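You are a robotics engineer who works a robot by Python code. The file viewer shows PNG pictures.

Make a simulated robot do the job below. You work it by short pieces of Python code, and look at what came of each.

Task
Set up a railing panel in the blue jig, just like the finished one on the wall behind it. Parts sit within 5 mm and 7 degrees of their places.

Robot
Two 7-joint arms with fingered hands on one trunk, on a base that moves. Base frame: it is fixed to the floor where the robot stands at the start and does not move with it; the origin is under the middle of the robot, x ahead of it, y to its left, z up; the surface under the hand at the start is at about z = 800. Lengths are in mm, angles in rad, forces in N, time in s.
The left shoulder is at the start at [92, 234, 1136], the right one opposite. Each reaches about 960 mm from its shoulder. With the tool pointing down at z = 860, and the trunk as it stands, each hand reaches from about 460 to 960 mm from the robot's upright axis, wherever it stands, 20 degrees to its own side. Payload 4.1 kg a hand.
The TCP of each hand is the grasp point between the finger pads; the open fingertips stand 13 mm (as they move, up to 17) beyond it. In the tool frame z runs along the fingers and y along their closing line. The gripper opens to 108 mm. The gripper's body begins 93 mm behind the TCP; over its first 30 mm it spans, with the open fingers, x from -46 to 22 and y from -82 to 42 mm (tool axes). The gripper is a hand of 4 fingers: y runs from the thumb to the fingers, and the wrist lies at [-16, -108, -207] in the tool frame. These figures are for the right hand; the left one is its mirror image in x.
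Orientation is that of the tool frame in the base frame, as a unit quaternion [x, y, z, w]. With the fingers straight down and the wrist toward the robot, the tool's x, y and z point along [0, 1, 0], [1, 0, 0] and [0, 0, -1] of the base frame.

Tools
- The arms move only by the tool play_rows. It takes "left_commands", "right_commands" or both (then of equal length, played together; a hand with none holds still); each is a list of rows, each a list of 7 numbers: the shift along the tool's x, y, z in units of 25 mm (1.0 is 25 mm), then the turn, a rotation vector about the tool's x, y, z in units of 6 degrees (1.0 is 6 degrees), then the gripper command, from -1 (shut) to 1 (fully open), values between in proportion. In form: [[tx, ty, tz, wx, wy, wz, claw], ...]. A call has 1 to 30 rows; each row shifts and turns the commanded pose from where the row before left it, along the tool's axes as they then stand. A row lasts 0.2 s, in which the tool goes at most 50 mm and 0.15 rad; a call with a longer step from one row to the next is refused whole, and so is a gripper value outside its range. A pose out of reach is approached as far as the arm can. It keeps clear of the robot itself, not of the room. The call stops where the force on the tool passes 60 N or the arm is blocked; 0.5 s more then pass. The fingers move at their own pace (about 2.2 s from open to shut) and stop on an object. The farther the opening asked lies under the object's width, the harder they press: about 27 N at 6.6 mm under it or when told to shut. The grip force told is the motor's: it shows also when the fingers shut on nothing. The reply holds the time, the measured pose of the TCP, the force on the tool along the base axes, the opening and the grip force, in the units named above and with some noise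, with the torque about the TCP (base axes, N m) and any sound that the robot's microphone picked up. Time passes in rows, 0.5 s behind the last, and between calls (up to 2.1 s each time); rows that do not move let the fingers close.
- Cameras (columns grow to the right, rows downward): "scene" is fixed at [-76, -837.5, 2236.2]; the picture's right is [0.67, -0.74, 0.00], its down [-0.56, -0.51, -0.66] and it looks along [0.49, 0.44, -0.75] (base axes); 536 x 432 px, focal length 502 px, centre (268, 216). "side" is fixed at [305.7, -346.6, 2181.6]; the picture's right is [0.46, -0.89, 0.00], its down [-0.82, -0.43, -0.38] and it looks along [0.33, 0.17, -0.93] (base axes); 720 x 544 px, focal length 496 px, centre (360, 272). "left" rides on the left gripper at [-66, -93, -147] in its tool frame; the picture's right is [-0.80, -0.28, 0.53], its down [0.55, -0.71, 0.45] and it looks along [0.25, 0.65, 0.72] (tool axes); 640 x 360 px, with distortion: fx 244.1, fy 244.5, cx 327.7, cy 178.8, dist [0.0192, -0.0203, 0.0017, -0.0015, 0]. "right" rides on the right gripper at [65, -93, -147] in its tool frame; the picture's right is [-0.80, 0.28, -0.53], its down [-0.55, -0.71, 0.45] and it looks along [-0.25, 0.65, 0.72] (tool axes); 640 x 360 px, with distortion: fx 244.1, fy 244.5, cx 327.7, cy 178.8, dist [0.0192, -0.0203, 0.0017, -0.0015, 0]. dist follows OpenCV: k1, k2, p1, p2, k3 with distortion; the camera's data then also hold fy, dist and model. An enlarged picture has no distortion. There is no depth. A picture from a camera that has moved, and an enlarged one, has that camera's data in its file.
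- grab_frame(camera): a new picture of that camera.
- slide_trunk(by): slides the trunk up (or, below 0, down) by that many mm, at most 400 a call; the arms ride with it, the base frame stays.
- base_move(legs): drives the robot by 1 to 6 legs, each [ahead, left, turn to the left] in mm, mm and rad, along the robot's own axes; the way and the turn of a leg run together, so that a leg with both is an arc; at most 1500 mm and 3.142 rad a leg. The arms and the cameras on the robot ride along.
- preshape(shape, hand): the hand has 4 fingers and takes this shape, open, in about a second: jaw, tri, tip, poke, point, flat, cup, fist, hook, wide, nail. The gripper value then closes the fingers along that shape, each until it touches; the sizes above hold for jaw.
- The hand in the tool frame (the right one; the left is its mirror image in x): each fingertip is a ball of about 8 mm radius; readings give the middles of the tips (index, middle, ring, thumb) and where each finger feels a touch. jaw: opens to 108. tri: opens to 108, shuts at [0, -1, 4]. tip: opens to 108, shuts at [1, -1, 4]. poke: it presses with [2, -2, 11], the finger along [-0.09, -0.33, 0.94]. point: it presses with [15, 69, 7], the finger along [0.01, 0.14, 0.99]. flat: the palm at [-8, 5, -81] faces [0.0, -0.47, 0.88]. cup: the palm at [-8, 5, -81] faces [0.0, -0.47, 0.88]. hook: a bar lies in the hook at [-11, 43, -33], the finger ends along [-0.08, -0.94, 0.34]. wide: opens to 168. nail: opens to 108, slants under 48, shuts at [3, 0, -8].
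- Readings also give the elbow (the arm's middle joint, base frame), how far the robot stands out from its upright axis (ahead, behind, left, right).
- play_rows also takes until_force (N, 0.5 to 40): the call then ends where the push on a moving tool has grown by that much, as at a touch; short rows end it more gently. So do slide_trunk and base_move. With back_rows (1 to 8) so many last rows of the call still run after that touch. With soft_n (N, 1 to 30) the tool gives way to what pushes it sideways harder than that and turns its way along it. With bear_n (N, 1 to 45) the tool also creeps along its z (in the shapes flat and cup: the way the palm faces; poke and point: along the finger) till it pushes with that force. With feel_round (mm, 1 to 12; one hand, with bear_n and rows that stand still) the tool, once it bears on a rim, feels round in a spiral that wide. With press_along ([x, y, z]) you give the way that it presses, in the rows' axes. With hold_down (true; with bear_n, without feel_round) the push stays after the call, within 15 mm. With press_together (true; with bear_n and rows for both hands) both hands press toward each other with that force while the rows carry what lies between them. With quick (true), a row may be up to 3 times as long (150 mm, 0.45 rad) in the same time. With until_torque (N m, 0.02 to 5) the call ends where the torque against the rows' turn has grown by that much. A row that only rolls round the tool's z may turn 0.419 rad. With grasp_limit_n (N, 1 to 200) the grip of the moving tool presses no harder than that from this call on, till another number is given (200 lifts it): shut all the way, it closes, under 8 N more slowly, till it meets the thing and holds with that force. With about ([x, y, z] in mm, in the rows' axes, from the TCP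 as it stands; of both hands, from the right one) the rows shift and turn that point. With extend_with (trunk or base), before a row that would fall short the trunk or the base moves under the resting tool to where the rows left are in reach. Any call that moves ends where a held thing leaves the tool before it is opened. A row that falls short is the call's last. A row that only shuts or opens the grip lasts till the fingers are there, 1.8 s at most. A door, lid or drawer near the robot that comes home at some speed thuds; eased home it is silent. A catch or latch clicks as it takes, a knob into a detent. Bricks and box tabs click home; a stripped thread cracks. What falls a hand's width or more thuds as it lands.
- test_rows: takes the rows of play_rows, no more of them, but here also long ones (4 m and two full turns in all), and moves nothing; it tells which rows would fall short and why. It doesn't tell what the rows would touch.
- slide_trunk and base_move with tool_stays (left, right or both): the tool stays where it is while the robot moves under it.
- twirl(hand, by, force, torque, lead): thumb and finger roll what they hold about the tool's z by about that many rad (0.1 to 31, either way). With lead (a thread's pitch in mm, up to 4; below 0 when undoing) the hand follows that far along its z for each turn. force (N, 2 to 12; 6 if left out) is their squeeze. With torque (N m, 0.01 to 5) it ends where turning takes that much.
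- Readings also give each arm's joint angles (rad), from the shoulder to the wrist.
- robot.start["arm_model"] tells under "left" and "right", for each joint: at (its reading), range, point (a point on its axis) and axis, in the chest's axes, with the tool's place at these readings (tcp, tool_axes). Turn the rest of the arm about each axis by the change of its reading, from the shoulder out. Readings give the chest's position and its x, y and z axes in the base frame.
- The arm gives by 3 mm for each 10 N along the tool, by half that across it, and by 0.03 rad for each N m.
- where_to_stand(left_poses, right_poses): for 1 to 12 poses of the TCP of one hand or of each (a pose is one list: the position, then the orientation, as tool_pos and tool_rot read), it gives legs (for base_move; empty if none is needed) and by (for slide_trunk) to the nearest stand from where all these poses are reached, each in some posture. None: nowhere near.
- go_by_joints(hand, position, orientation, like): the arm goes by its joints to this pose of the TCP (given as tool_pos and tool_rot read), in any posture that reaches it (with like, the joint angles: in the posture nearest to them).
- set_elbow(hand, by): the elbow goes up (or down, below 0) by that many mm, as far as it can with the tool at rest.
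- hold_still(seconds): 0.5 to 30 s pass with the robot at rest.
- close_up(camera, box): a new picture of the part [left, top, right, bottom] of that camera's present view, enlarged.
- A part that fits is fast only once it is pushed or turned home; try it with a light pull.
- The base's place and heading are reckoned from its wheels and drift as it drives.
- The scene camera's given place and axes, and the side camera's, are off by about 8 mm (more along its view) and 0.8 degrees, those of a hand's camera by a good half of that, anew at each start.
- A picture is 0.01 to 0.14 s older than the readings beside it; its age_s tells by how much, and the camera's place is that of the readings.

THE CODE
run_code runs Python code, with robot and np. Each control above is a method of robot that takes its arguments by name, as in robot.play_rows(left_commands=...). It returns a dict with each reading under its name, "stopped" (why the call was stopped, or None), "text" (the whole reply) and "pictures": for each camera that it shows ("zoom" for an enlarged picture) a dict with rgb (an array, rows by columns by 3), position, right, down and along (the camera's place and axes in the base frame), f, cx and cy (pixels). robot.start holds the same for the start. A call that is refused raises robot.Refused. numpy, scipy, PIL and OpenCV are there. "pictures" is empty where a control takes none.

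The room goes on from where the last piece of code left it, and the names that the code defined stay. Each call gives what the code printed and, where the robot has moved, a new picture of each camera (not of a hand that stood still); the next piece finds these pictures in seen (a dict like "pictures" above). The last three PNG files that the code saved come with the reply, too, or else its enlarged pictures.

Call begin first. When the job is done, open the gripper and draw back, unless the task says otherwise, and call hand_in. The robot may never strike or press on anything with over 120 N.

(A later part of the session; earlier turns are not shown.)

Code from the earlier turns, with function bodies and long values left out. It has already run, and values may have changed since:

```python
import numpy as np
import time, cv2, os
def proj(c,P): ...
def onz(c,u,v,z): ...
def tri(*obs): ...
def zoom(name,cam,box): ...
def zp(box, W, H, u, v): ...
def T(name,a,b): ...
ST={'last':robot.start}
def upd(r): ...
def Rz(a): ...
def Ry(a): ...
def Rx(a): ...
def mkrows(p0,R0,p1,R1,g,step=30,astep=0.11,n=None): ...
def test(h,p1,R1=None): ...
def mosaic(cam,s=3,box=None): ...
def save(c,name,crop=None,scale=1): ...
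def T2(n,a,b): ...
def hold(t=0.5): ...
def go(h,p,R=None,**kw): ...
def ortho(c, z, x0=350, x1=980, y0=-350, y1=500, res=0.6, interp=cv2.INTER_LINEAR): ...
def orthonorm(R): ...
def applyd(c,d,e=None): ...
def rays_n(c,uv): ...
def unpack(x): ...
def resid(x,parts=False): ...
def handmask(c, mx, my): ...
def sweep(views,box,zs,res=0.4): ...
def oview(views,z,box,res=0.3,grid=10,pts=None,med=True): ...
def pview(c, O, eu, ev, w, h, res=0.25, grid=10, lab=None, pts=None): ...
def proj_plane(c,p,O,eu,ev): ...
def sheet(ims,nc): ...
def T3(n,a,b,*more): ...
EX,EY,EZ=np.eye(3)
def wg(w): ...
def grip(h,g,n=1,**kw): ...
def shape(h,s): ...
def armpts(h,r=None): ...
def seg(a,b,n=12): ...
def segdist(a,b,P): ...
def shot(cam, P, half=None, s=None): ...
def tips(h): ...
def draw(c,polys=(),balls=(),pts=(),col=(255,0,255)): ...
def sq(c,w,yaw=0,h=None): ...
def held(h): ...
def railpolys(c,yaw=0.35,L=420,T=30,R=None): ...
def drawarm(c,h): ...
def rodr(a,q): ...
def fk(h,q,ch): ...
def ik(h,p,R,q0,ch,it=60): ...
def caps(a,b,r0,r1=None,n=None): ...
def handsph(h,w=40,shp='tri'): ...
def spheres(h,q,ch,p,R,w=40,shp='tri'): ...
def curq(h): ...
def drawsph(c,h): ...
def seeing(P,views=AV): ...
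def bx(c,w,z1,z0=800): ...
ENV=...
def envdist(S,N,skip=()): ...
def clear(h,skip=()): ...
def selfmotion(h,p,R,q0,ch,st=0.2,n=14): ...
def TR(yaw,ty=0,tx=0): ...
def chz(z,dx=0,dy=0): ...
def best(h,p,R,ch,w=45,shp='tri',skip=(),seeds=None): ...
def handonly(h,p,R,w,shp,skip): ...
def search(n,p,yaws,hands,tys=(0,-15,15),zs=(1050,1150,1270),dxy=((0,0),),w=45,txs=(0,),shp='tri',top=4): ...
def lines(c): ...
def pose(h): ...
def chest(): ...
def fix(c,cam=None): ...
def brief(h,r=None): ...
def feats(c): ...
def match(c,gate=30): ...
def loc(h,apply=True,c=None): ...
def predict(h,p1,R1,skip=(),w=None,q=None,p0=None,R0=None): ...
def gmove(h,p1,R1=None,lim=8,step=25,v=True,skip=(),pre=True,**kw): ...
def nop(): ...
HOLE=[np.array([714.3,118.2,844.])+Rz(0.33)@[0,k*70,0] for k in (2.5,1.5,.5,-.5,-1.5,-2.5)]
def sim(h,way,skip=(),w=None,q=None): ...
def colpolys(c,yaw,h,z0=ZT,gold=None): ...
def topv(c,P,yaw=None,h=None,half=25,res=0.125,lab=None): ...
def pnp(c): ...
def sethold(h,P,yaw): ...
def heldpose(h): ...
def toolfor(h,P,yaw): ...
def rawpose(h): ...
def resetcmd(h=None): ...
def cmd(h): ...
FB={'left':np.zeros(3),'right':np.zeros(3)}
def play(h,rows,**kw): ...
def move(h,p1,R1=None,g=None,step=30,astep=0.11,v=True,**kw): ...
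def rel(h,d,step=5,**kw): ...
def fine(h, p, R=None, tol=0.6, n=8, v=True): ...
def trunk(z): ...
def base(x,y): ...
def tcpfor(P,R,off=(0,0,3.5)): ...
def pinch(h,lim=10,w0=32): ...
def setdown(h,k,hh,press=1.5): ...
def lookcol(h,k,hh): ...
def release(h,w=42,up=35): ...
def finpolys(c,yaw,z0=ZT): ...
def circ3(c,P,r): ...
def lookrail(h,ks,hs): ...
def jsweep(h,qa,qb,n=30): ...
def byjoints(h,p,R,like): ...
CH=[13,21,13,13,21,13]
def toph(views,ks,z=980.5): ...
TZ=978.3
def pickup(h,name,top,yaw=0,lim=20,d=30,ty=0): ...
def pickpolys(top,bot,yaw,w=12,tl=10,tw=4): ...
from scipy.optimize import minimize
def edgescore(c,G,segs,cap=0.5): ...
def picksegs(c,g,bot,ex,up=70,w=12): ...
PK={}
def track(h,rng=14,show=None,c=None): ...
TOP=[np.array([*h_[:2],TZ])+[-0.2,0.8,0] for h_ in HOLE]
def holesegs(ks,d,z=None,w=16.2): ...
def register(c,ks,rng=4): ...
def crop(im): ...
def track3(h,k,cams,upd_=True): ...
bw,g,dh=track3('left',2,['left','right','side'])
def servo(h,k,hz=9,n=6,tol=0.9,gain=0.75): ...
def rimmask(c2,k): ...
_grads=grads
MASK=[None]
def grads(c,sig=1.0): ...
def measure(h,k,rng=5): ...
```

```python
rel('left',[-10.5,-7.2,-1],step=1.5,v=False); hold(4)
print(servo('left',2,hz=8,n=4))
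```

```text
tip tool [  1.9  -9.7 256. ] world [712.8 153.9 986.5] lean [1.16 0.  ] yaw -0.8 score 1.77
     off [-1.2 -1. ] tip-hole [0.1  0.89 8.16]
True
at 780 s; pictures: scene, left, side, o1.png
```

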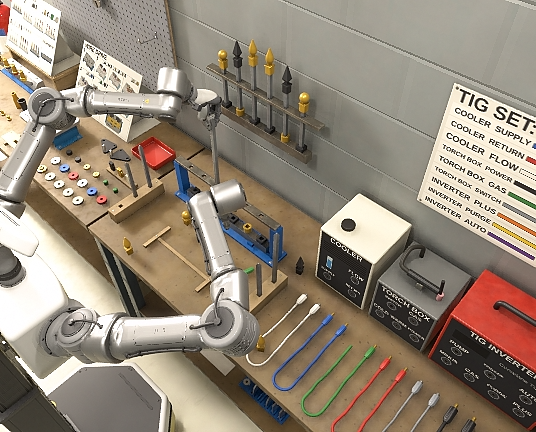

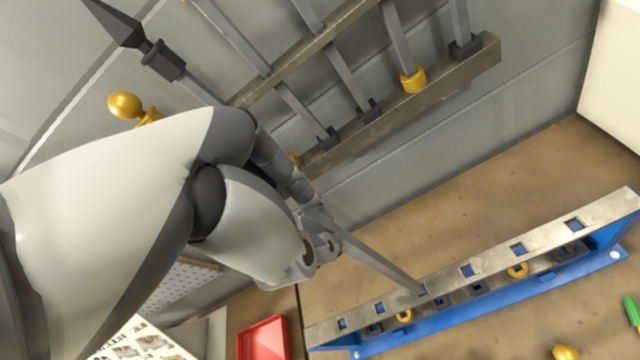

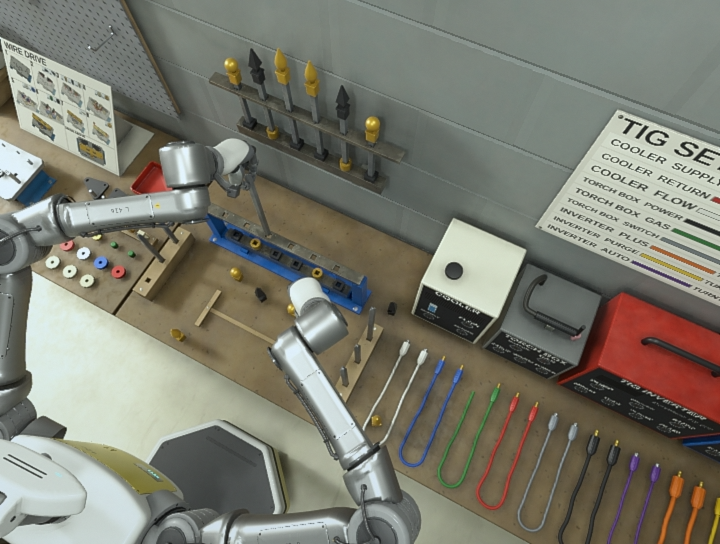

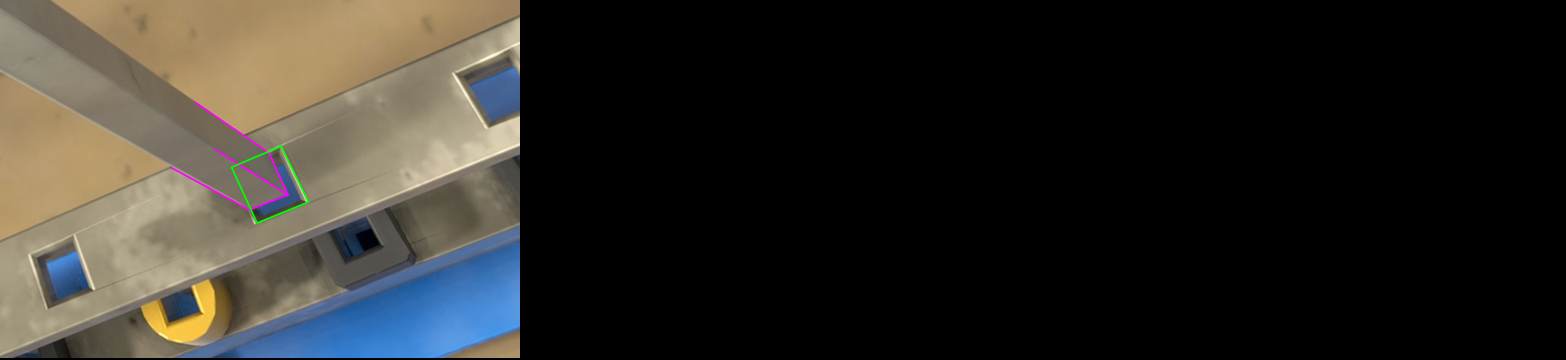

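```python
def tipz(h): p,R=pose(h); return (p+R@PK[h]['bot'])[2]
r=rel('left',[0,-0.4,-26],step=1.5,until_force=3); print(tipz('left'))
z=shot('left',TOP[2],s=5); a=shot('side',TOP[2]); save(sheet([crop(z['rgb']),crop(a['rgb'])],2),'o1')
```

```text
left [ 718.2  153.5 1216.5] yaw,rx,ry [ 2.7 -0.6 -1. ] F [0.5, -1.2, -3.6] w 11.6 gf 19.8
960.3647250904681
at 784 s; pictures: scene, left, side, o1.png
```

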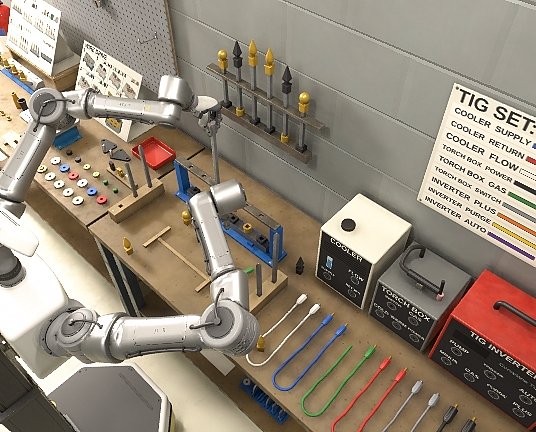

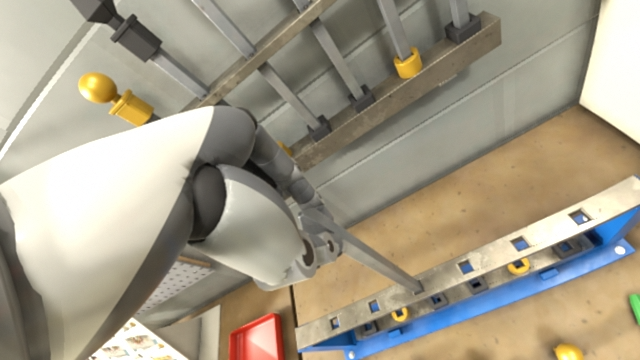

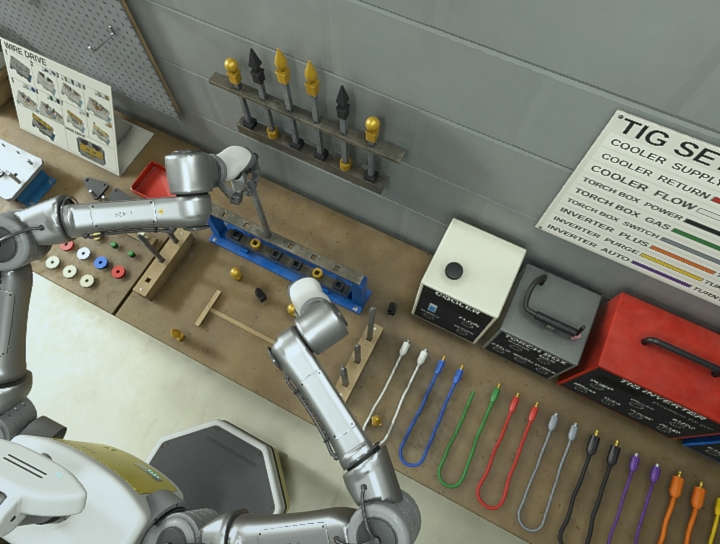

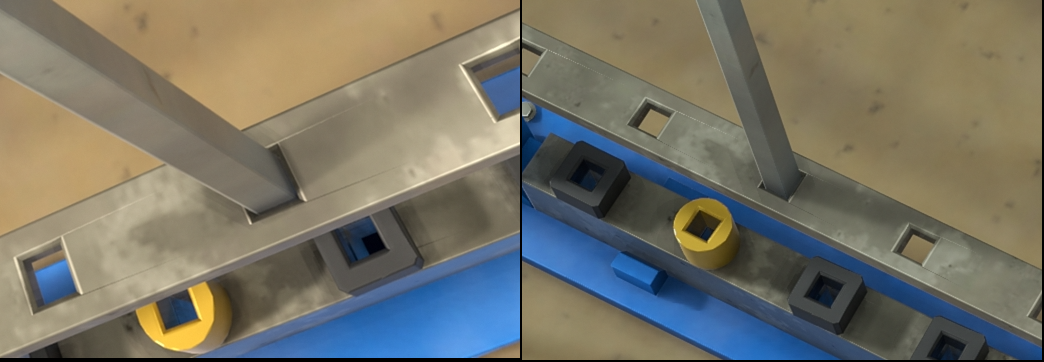

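```python
def gtool(h): return np.mean([np.array(t) for t in ST['last'][h+'_touch'] if t is not None],0)
def plumb(h,k,ztip,step=5,uf=4):
    s=PK[h]; p,R=cmd(h); zg=ztip+s['L']
    g=HOLE[k]+(TOP[k]-HOLE[k])*(zg-844)/(972-844); g[2]=zg; g=g+s['dh']
    r=move(h,g-R@gtool(h),step=step,until_force=uf); 
    pm,Rm=pose(h); gg=pm+Rm@gtool(h); u=gg-(TOP[k]+s['dh']-[0,0,6]); u/=np.linalg.norm(u); s['bot']=Rm.T@(gg-u*s['L']-pm); return r
def measure2(h,k,rng=3):
    s=PK[h]; p,R=pose(h); b0=p+R@s['bot']
    c=shot(h,b0+[0,0,30],s=4); c2,d,ks=register(c,[k-1,k+1,k-2,k+2],5); s['dh']=np.r_[d,0]
    Pc=HOLE[k]+[0,0,CH[k]]
    m=np.ones(c['rgb'].shape[:2],np.float32); t=np.zeros(m.shape,np.uint8)
    cv2.fillPoly(t,[np.round(proj(c2,np.vstack([sq(TOP[k],30,.33,200)]))).astype(np.int32)],1); m[t>0]=0; MASK[0]=m
    try: g,bw,yw=track(h,rng,c=c)
    finally: MASK[0]=None
    e=bw-s['dh']-Pc; print('     off',d.round(1),'tip-collar',e.round(2))
    im=draw(dict(c2,rgb=s['im']),colpolys(Pc,.33,CH[k],844),col=(0,255,0)); u=proj(c2,Pc).astype(int)
    y0=int(np.clip(u[1]-110,0,358-180)); x0=int(np.clip(u[0]-150,0,640-260))
    a=shot('side',Pc); ia=draw(a,[np.array(x[:2]) for x in picksegs(a,g-s['dh'],bw-s['dh'],Rz(yw)@EX,50)]); ua=proj(a,Pc).astype(int)
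    save(np.hstack([cv2.resize(im[y0:y0+180,x0:x0+260],None,fx=2.5,fy=2.5,interpolation=cv2.INTER_CUBIC),cv2.resize(ia[ua[1]-60:ua[1]+30,ua[0]-60:ua[0]+60],None,fx=5,fy=5,interpolation=cv2.INTER_CUBIC)]),'o1')
    return e
plumb('left',2,940,step=3); plumb('left',2,857+8); hold(1.5); e=measure2('left',2)
```

```text
left [ 711.7  157.2 1197.5] yaw,rx,ry [ 2.7 -0.6 -1.2] F [-0.4, 0.0, -3.5] w 11.6 gf 19.6
left [ 711.4  154.1 1122.1] yaw,rx,ry [ 2.7 -0.6 -1.2] F [0.5, 0.3, -2.9] w 11.6 gf 19.9
Traceback (most recent call last):
  File "code93", line 10, in measure2
    c=shot(h,b0+[0,0,30],s=4); c2,d,ks=register(c,[k-1,k+1,k-2,k+2],5); s['dh']=np.r_[d,0]
                                       ~~~~~~~~^^^^^^^^^^^^^^^^^^^^^^^
  File "code87", line 15, in register
    b=max((edgescore(c,G,segs((i,j)),.8),i,j) for i in np.arange(-rng,rng+.1,.5) for j in np.arange(-rng,rng+.1,.5))
  File "code87", line 15, in <genexpr>
    b=max((edgescore(c,G,segs((i,j)),.8),i,j) for i in np.arange(-rng,rng+.1,.5) for j in np.arange(-rng,rng+.1,.5))
                         ~~~~^^^^^^^
  File "code87", line 12, in segs
    S=holesegs(ks,d); y0=min(TOP[k][1] for k in ks)-10; y1=max(TOP[k][1] for k in ks)+10
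                         ~~~^^^^^^^^^^^^^^^^^^^^^^^
ValueError: min() iterable argument is empty
at 791 s; pictures: scene, left, side, 1375_zoom.png
```

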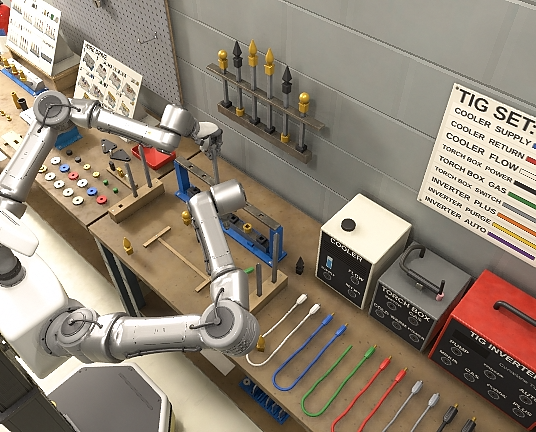

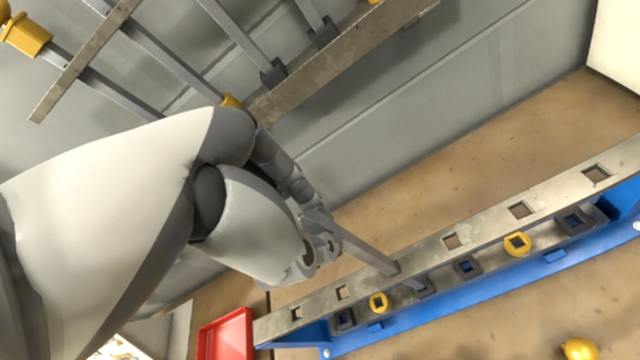

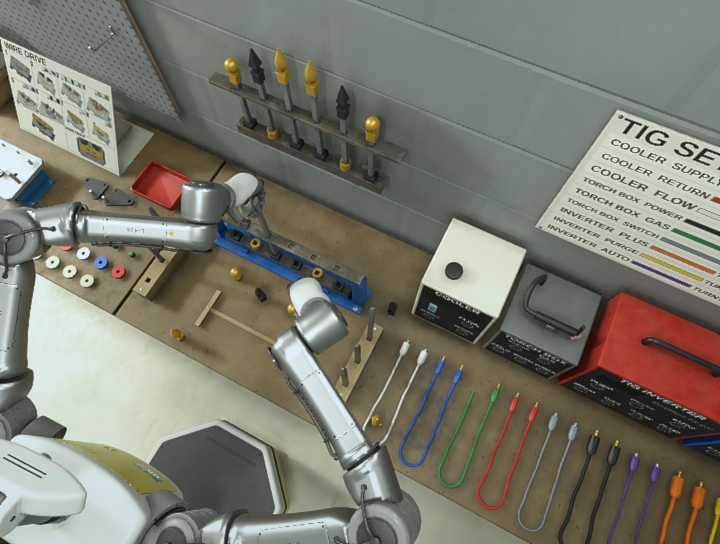

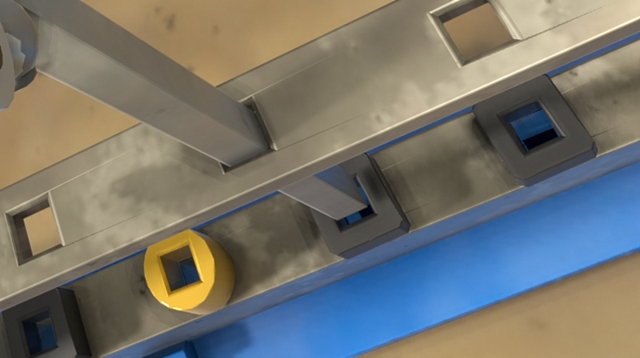

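```python
def lookend(h,k,cams=None):
    Pc=HOLE[k]+[0,0,CH[k]]; zt_=tipz(h); ims=[]
    for cam in cams or (h,'side'):
        c=shot(cam,Pc,s=6)
        ims.append(topv(c,Pc,.33,CH[k],18,0.1,cam+' col'))
        P=np.array([Pc[0],Pc[1],zt_]); im=pview(c,P,-EY,EX,36,36,0.1,5,'tip')
        cv2.rectangle(im,(120,120),(240,240),(0,255,0),1); ims.append(im)
    save(sheet(ims,4),'o1'); print('tip z',zt_,'hole',Pc)
lookend('left',2)
```

```text
tip z 865.0689985520594 hole [714.098 153.199 857.   ]
at 791 s; pictures: o1.png
```

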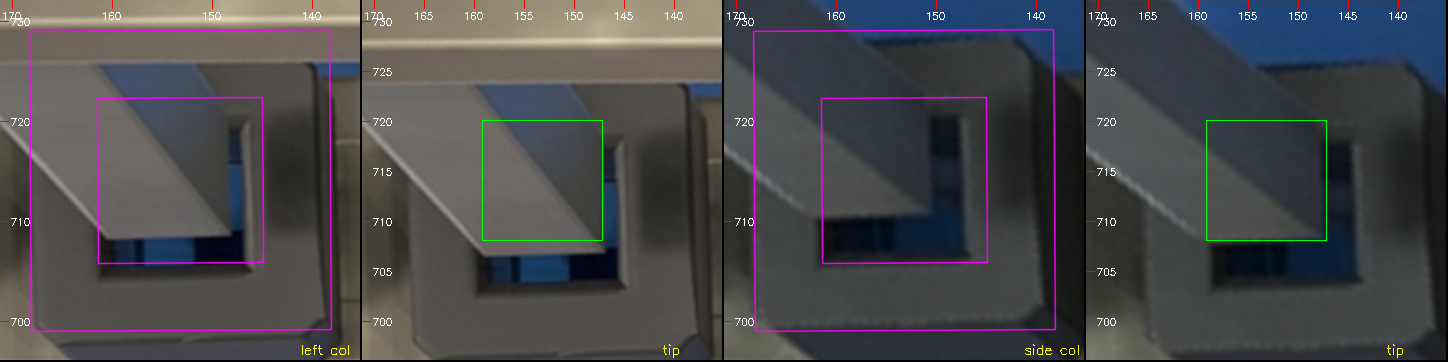

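```python
r=rel('left',[0,0,-30],step=1.5,until_force=4); print(tipz('left'))
if not r['stopped']:
    r=rel('left',[0,0,-30],step=2,until_force=4); print(tipz('left'))
r=hold(.5); print(r['left_mean force'],r['left_touch'])
z=shot('left',HOLE[2]+[0,0,40],s=4); a=shot('side',HOLE[2]+[0,0,60]); save(sheet([crop(z['rgb']),crop(a['rgb'])],2),'o1')
```

```text
left [ 712.5  153.8 1092.5] yaw,rx,ry [ 2.7 -0.6 -1.2] F [0.5, 0.2, -3.5] w 11.6 gf 20.0
835.4689985520595
left [ 713.4  155.3 1066.2] yaw,rx,ry [ 2.7 -0.6 -1.2] F [-0.3, -1.5, -1.0] w 11.8 gf 20.1 STOP stopped in row 15 (left hand): the force on the tool changed by as much as was asked; the commanded pose now l
809.1689985520595
[0.58, -1.55, -1.53] [[-1.1, 6.2, 3.2], None, None, [-0.8, -5.6, 1.6]]
at 800 s; pictures: scene, left, side, o1.png
```

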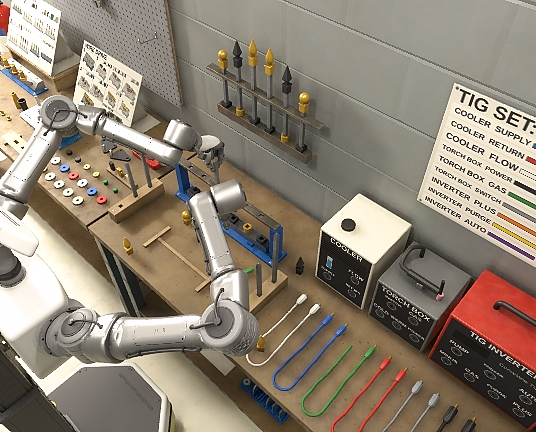

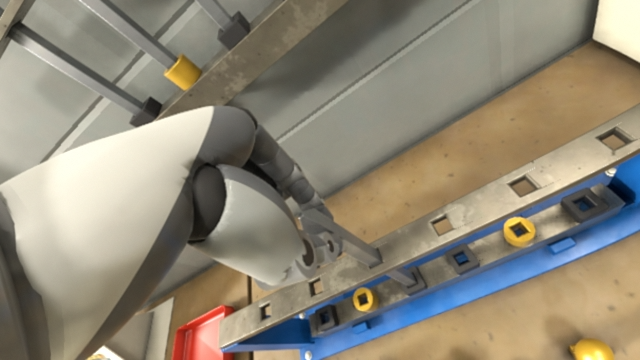

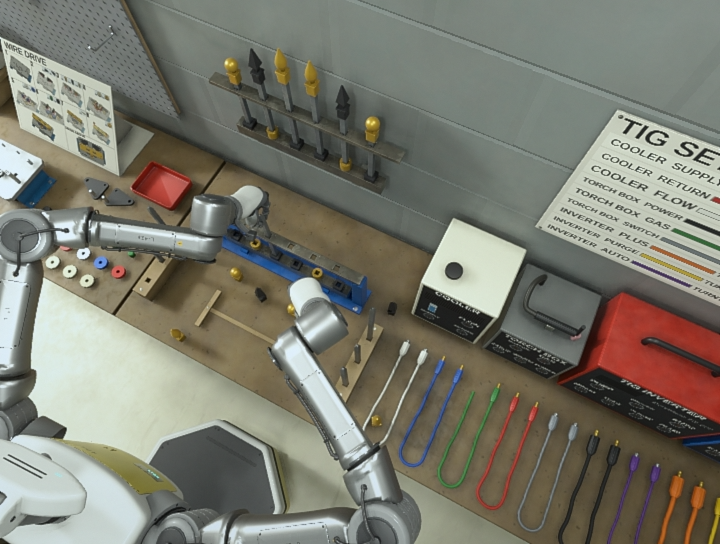

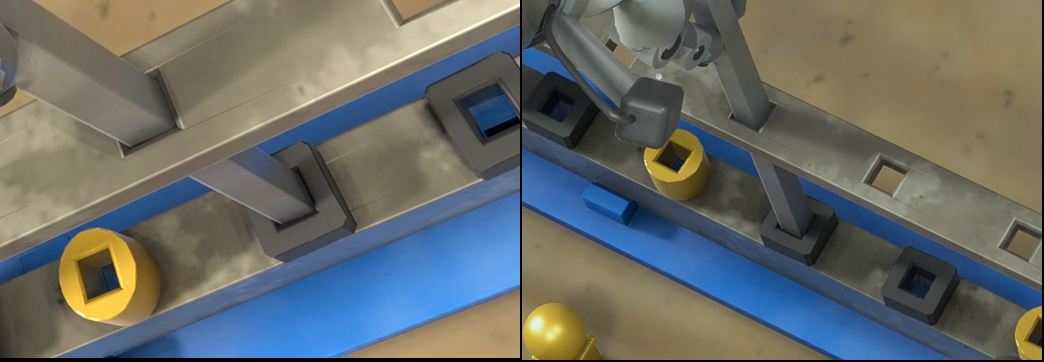

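```python
PLEN=[215,250,285,285,250,215]
def letgo(h,k):
    rel(h,[0,0,-1],v=False); grip(h,wg(28)); hold(.5); FB[h]=np.zeros(3); rel(h,[0,0,60],step=8,v=False); ENV['p%d'%k]=bx(HOLE[k],14,810.5+PLEN[k])
def hover(h,top,name,yaw=0):
    R=TR(yaw); top=np.array(top,float); gmove(h,top+[0,0,35],R,step=20,skip=(name,)); hold(.5)
    z=shot(h,top-[0,0,15],s=5); a=shot('side',top)
    save(sheet([crop(draw(c,pickpolys(top,[top[0],top[1],805],0))) for c in (z,a)],2),'o1'); return z,a
letgo('left',2)
gmove('left',[660,300,1160],TR(0),v=False); gmove('left',[612,441,1130],TR(0),v=False)
z,a=hover('left',[612.3,441.6,1056],'pLf')
```

```text
left [ 612.7  444.3 1089.3] yaw,rx,ry [-0.   0.1 -0.1] F [0.4, -0.5, -0.3] w 26.7 gf 0.1
   clear (68.4, 'hand', 'pLm') q [ 1.96  1.46 -1.83  2.02  1.39 -0.98  1.05]
at 814 s; pictures: scene, left, side, o1.png
```

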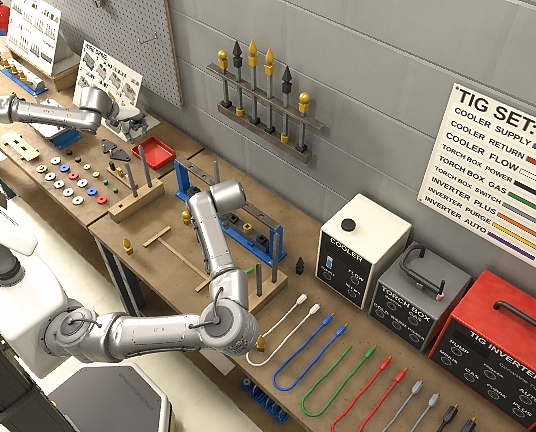

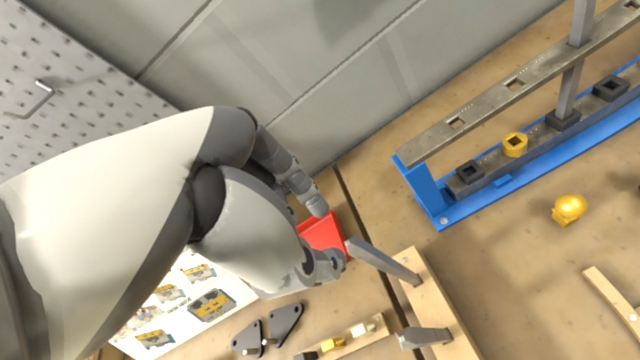

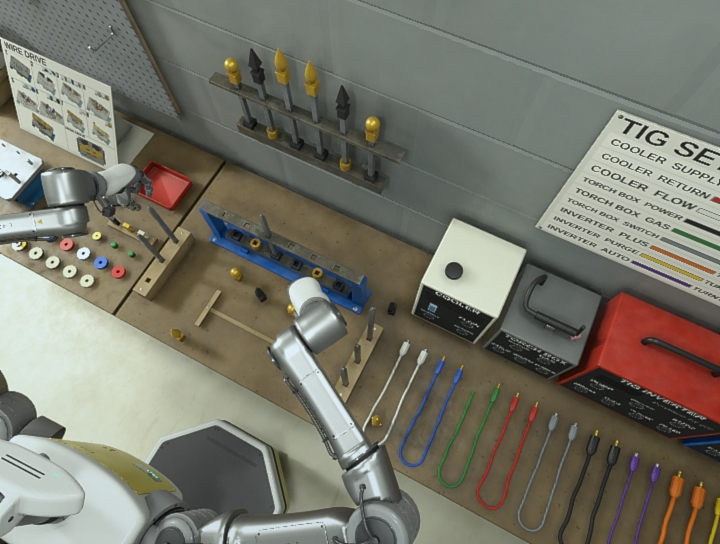

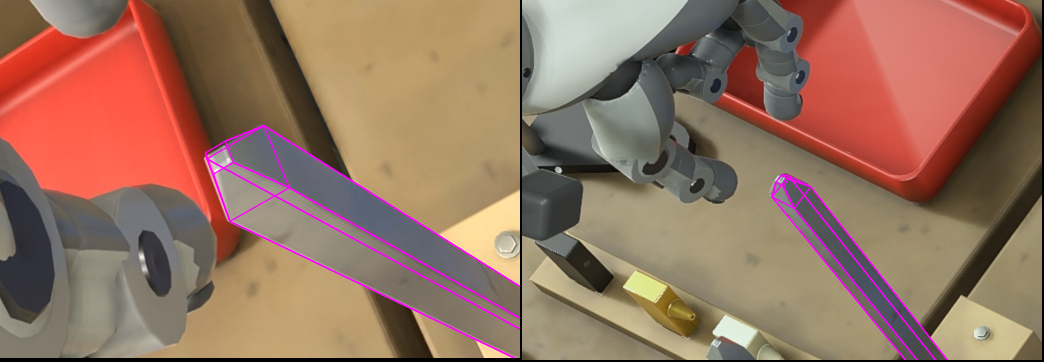

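```python
def pickup(h,name,top,k,yaw=0,lim=16,d=30):
    R=TR(yaw); G=np.array([top[0],top[1],top[2]-d])
    gmove(h,G+[0,0,d+25],R,step=10,v=False,skip=(name,)); fine(h,G+[0,0,d+25],R,tol=1,n=3,v=False)
    r=move(h,G,R,step=5,until_force=3,v=False); assert not r['stopped']; fine(h,G,R,tol=.8,n=5,v=False); print(clear(h,(name,)))
    pinch(h,lim,16); del ENV[name]
    p,Rm=pose(h); gt=gtool(h); L=PLEN[k]-(top[2]-(p+Rm@gt)[2]); PK[h]=dict(L=L,bot=gt+[0,-3,L],yaw=0.,dh=np.zeros(3)); print('L',L)
    for dz in (10,25,35):
        r=rel(h,[0,0,dz],step=4,v=False,until_force=10); assert not r['stopped']
    r=hold(1); FB[h]=np.array(r[h+'_mean force']); print('F',FB[h],r[h+'_touch'])
def carry(h,k,via=()):
    zt_=TZ+PK[h]['L']+3; p,R=cmd(h); gmove(h,[p[0],p[1],zt_+35],R,step=12,v=False)
    for w_ in via: gmove(h,[*w_,zt_+35],TR(.33),step=15,v=False)
    gmove(h,[*TOP[k][:2],zt_+35],TR(.33),step=12,v=False); hold(4)
    g,bw,yw=track(h,14); im0=crop(PK[h]['im'])
    p,R=cmd(h); pm,Rm=pose(h); e=bw-TOP[k]-[0,0,9]-PK[h].get('dh0',np.zeros(3))
    move(h,p-e,Rz(np.clip(.33-yw,-6,6))@R,step=3,v=False); hold(4)
    e,u,yw=measure(h,k); save(sheet([im0,crop(PK[h]['im'])],2),'o1'); return e
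pickup('left','pLf',[612.3,441.6,1056],1)
PK['left']['dh0']=np.array([-1.3,-1.3,0]); e=carry('left',1)
```

```text
(31.6, 'hand', 'pLm')
left [ 611.3  441.9 1027.3] yaw,rx,ry [-0.  -0.1 -0.1] F [1.0, -0.6, 0.2] w 5.8 gf 15.3
  touch [[-0.7, 5.1, 3.6], None, None, [0.5, -6.9, 2.7]] F [-0.02, -0.06, 0.39]
L 218.14887276295576
F [ 0.23 -0.15 -2.77] [[-2.9, 6.1, 5.1], None, None, [-0.8, -6.0, 3.0]]
  tip tool [  2.3  -8.7 222.2] world [ 704.8  223.9 1012.2] lean [ 2.68 -0.98] yaw 3.2 score 1.74
  tip tool [  0.4  -8.3 222.2] world [711.4 223.5 986.7] lean [ 2.29 -0.25] yaw -3.2 score 1.64
     off [-0.9 -1.8] tip-hole [-1.23  1.28  8.43]
at 847 s; pictures: scene, left, side, o1.png
```

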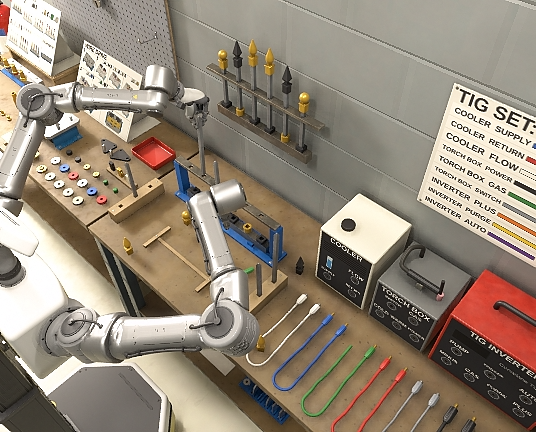

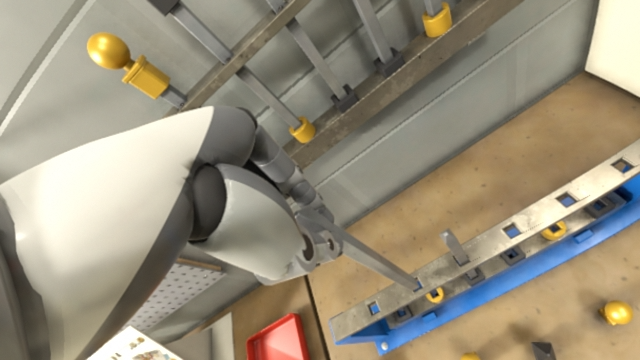

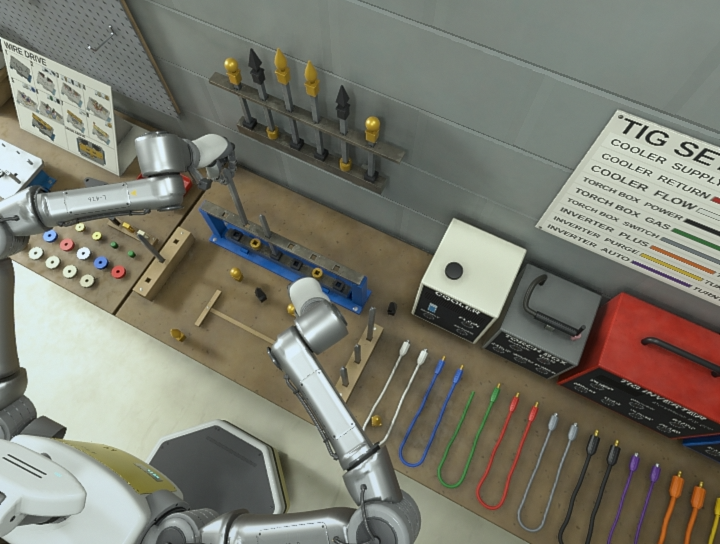

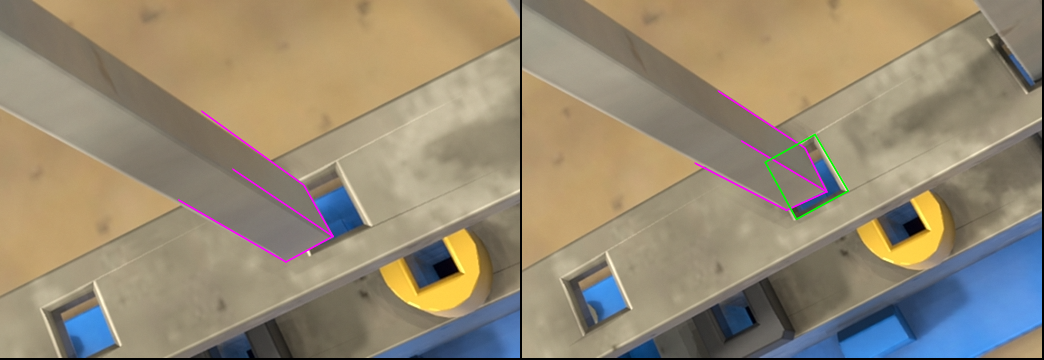

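```python
def enter(h,k):
    r=rel(h,[0,0,-26],step=1.5,until_force=3); z_=tipz(h); print('tip z',z_)
    if z_>TZ-8: return False
    plumb(h,k,min(z_,950)-10,step=3); plumb(h,k,844+CH[k]+7); hold(1); lookend(h,k); return True
p,R=cmd('left'); move('left',p+[1.0,-1.1,0],Rz(3)@R,step=1); hold(4)
if servo('left',1,hz=8,n=4,tol=1.1): enter('left',1)
```

```text
left [ 722.1  220.8 1209.8] yaw,rx,ry [0.5 0.1 0.4] F [0.5, 0.4, -4.5] w 4.6 gf 15.9
  tip tool [ -0.4  -7.9 222. ] world [712.2 220.7 987.8] lean [ 2.56 -0.19] yaw 3.4 score 1.71
     off [-1.5 -2.4] tip-hole [ 0.24 -0.83  9.52]
left [ 721.9  222.3 1184.1] yaw,rx,ry [0.5 0.2 0.5] F [0.2, 0.0, -3.4] w 4.7 gf 16.1
tip z 962.2185463290829
left [ 712.5  221.7 1161.2] yaw,rx,ry [0.3 0.2 0.2] F [0.4, 0.6, -1.9] w 5.1 gf 16.1
left [ 710.1  221.5 1093.7] yaw,rx,ry [0.3 0.2 0.2] F [0.8, -0.1, -2.4] w 5.1 gf 16.0
tip z 871.0772635694095 hole [713.695 223.198 865.   ]
at 863 s; pictures: scene, left, side, o1.png
```

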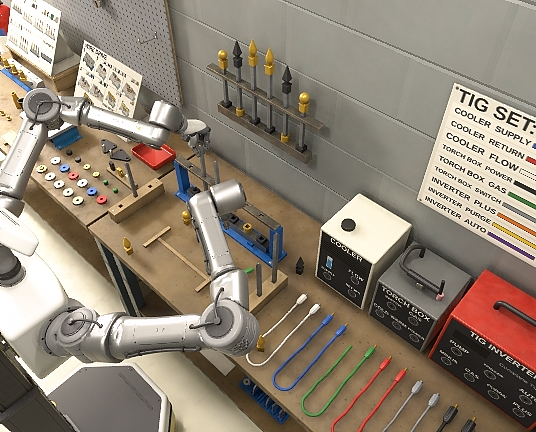

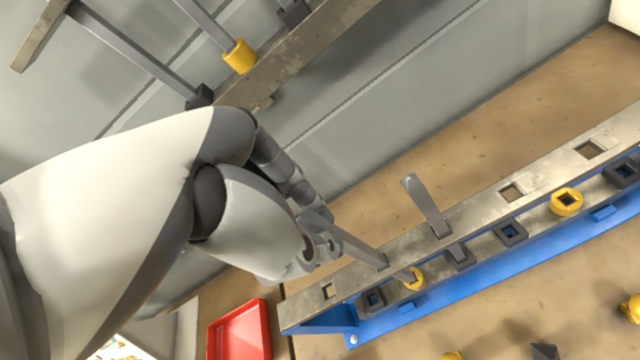

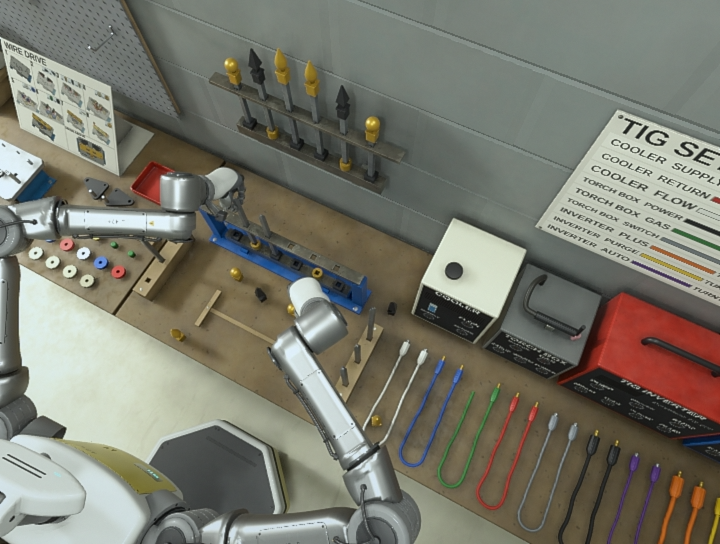

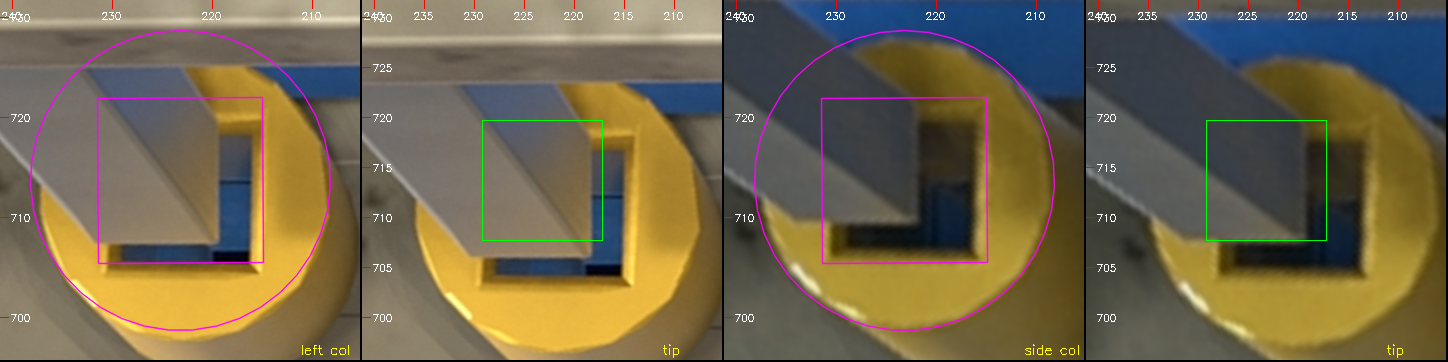

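```python
rel('left',[0,2.0,0],step=1); hold(1); lookend('left',1)
```

```text
left [ 712.7  224.2 1094.7] yaw,rx,ry [0.3 0.2 0.3] F [1.1, -0.1, -2.0] w 5.2 gf 16.1
tip z 872.1722445458793 hole [713.695 223.198 865.   ]
at 865 s; pictures: scene, side, o1.png
```

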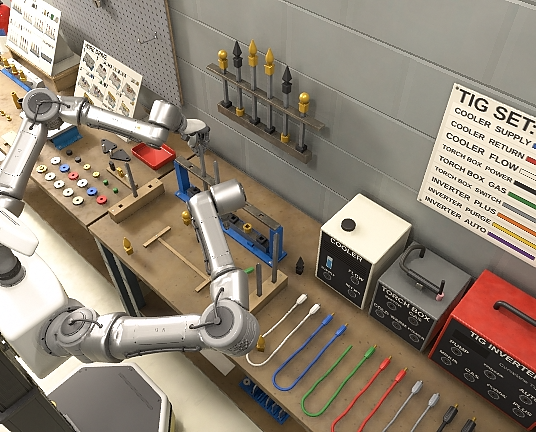

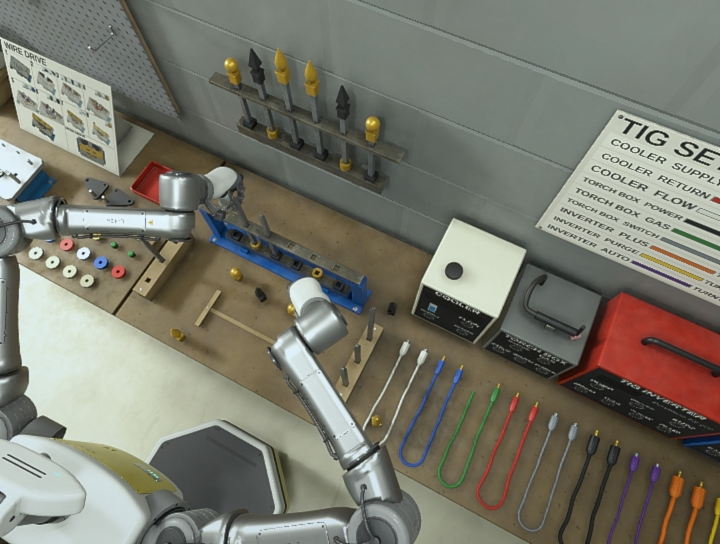

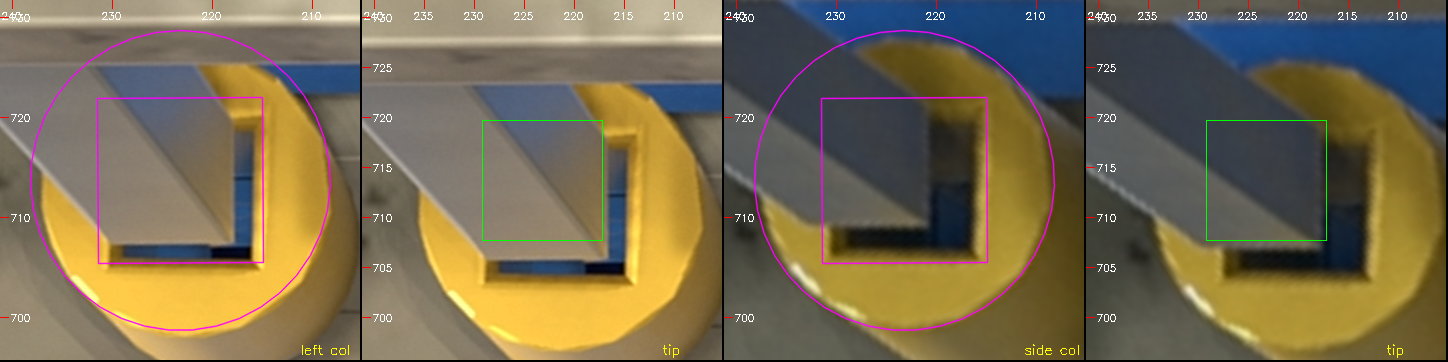

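```python
def home(h,k):
    for i in range(2):
        r=rel(h,[0,0,-34],step=1.5,until_force=4); print('tip z',tipz(h))
        if r['stopped']: break
    r=hold(.5); print(r[h+'_mean force'],r[h+'_touch'])
    return r['stopped'] is None and tipz(h)<813.5
if home('left',1):
    letgo('left',1); gmove('left',[660,330,1130],TR(0),v=False); gmove('left',[542,441,1100],TR(0),v=False)
    z,a=hover('left',[542.2,441.5,1021],'pLm')
```

```text
left [ 712.3  222.5 1060.5] yaw,rx,ry [0.4 0.2 0.3] F [0.3, 0.4, -2.1] w 5.2 gf 15.9
tip z 837.9722634651528
left [ 711.3  223.4 1028.2] yaw,rx,ry [0.5 0.2 0.3] F [0.8, -1.1, -0.2] w 5.3 gf 15.6 STOP stopped in row 23 (left hand): the force on the tool changed by as much as was asked; the commanded pose now l
tip z 805.6722580539808
[-0.11, -0.49, -0.08] [[-1.3, 4.8, 5.4], None, None, [0.1, -7.3, 2.7]]
left [ 541.9  441.2 1055.5] yaw,rx,ry [-0.1 -0.2 -0. ] F [-0.5, 0.3, 0.0] w 26.9 gf 0.0
   clear (160.2, 'hand', 'trail') q [ 1.96  1.6  -1.88  2.27  1.24 -0.98  1.2 ]
at 889 s; pictures: scene, left, side, o1.png
```

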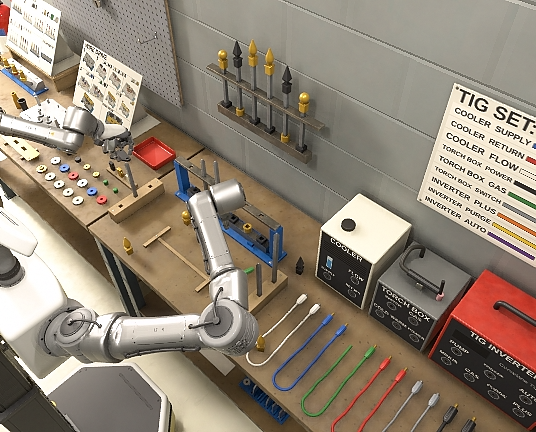

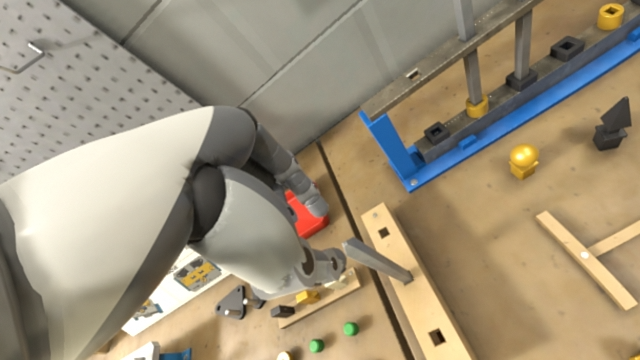

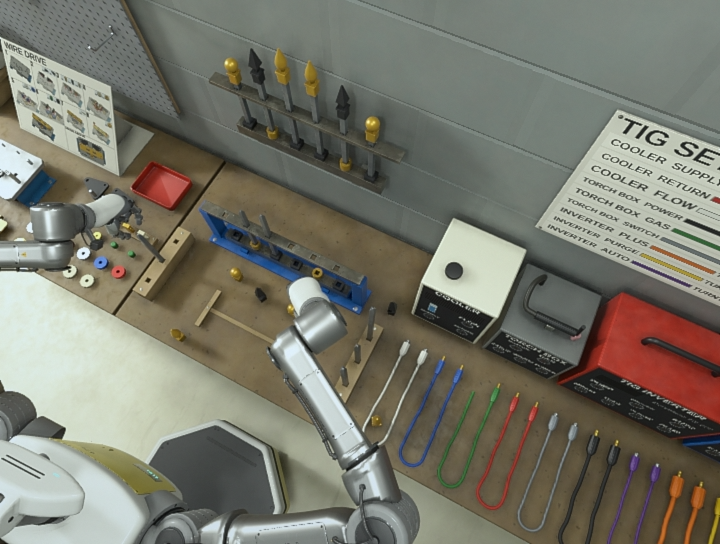

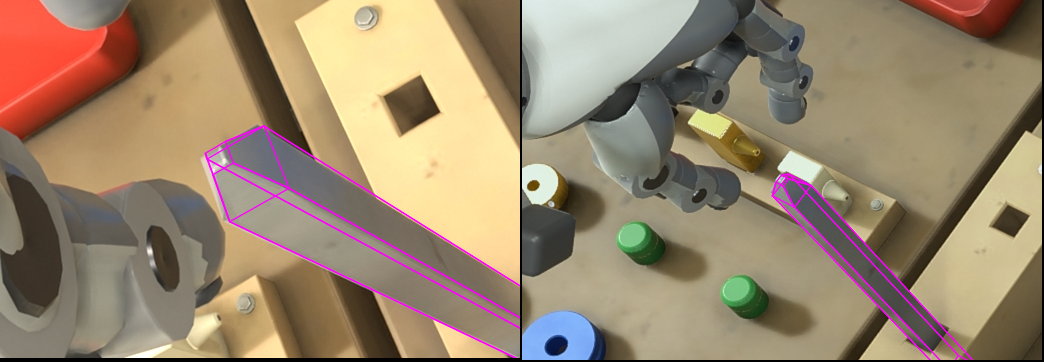

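```python
def carry(h,k,via=()):
    zt_=TZ+PK[h]['L']+3; p,R=cmd(h); gmove(h,[p[0],p[1],zt_+40],R,step=12,v=False)
    for w_ in via: gmove(h,[*w_,zt_+40],TR(.33),step=15,v=False)
    gmove(h,[TOP[k][0]+22,TOP[k][1],zt_+40],TR(.33),step=12,v=False); hold(4)
    g,bw,yw=track(h,14); im0=crop(PK[h]['im'])
    p,R=cmd(h); pm,Rm=pose(h); e=bw-TOP[k]-[0,0,9]-DH0[h]
    move(h,p-e,Rz(np.clip(.33-yw,-6,6)*0.8)@R,step=3,v=False); hold(4)
    e,u,yw=measure(h,k); save(sheet([im0,crop(PK[h]['im'])],2),'o1'); return e
DH0={'left':np.array([-1.3,-1.3,0]),'right':np.array([-1.5,0,0])}
pickup('left','pLm',[541.8,441.8,1021],0,d=22)
e=carry('left',0)
```

```text
(135.2, 'hand', 'rackL')
left [ 542.1  440.6 1000.2] yaw,rx,ry [-0.2 -0.3 -0. ] F [0.3, -5.2, -0.1] w 2.3 gf 15.3
  touch [[3.2, 12.1, -12.9], None, None, None] F [-0.29, -3.83, 0.06]
L 207.08188281848606
left [ 543.   440.3 1018.7] yaw,rx,ry [-0.1 -0.2 -0. ] F [0.0, -2.1, 1.6] w 1.4 gf 16.0 STOP stopped in row 4 (left hand): the held thing left the tool; the commanded pose is now the measured one
Traceback (most recent call last):
  File "code101", line 11, in <module>
    pickup('left','pLm',[541.8,441.8,1021],0,d=22)
    ~~~~~~^^^^^^^^^^^^^^^^^^^^^^^^^^^^^^^^^^^^^^^^
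  File "code97", line 9, in pickup
    r=rel(h,[0,0,dz],step=4,v=False,until_force=10); assert not r['stopped']
                                                            ^^^^^^^^^^^^^^^^
AssertionError
at 898 s; pictures: scene, left, side
```

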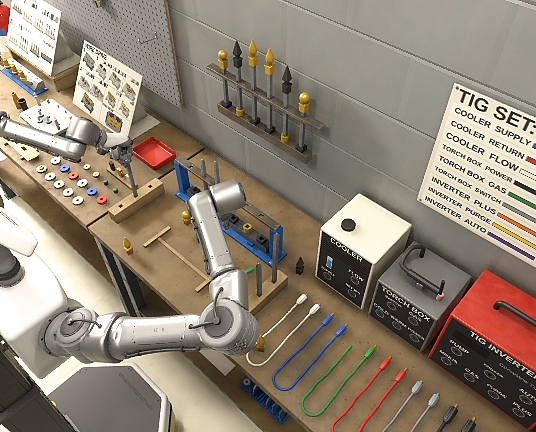

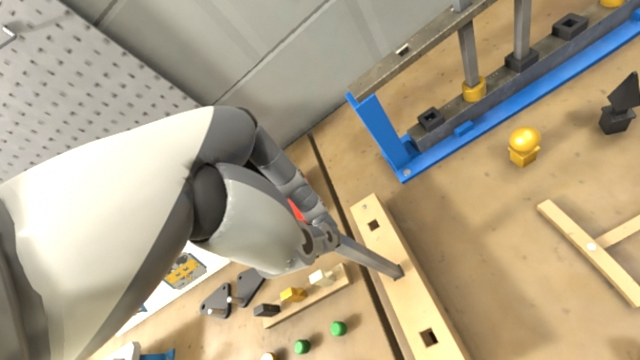

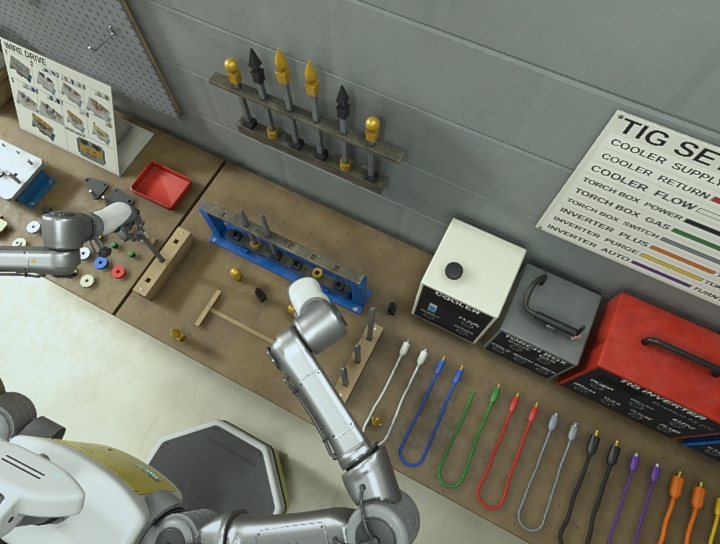

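```python
print(ST['last']['left_fingertips'],ST['last'].get('left_touch'))
ENV['pLm']=bx((542,441),16,1022); FB['left']=np.zeros(3)
grip('left',wg(34)); hold(.5); brief('left'); rel('left',[0,0,36],step=6); hold(1)
top=np.array([541.8,441.8,1021]); z=shot('left',top-[0,0,15],s=5); a=shot('side',top); b=shot('right',top)
save(sheet([crop(draw(c,pickpolys(top,[top[0],top[1],805],0))) for c in (z,a,b)],3),'o1'); print(ST['last']['left_fingertips'])
```

```text
[[-1.9, 1.3, 2.2], [9.1, -2.7, -63.9], [26.4, -4.5, -70.6], [-1.5, -5.5, 1.9]] [[3.2, 12.1, -12.9], None, None, None]
left [ 541.9  440.3 1018.6] yaw,rx,ry [-0.1 -0.2 -0. ] F [0.2, -0.1, 0.5] w 35.2 gf 0.1
left [ 541.1  441.2 1054.7] yaw,rx,ry [-0.1 -0.2 -0. ] F [-0.2, -0.3, 0.3] w 35.2 gf 0.0
[[0.2, 24.7, 3.9], [8.9, -3.5, -50.9], [27.4, -7.1, -59.8], [2.5, -25.8, 3.0]]
at 902 s; pictures: scene, left, side, o1.png
```

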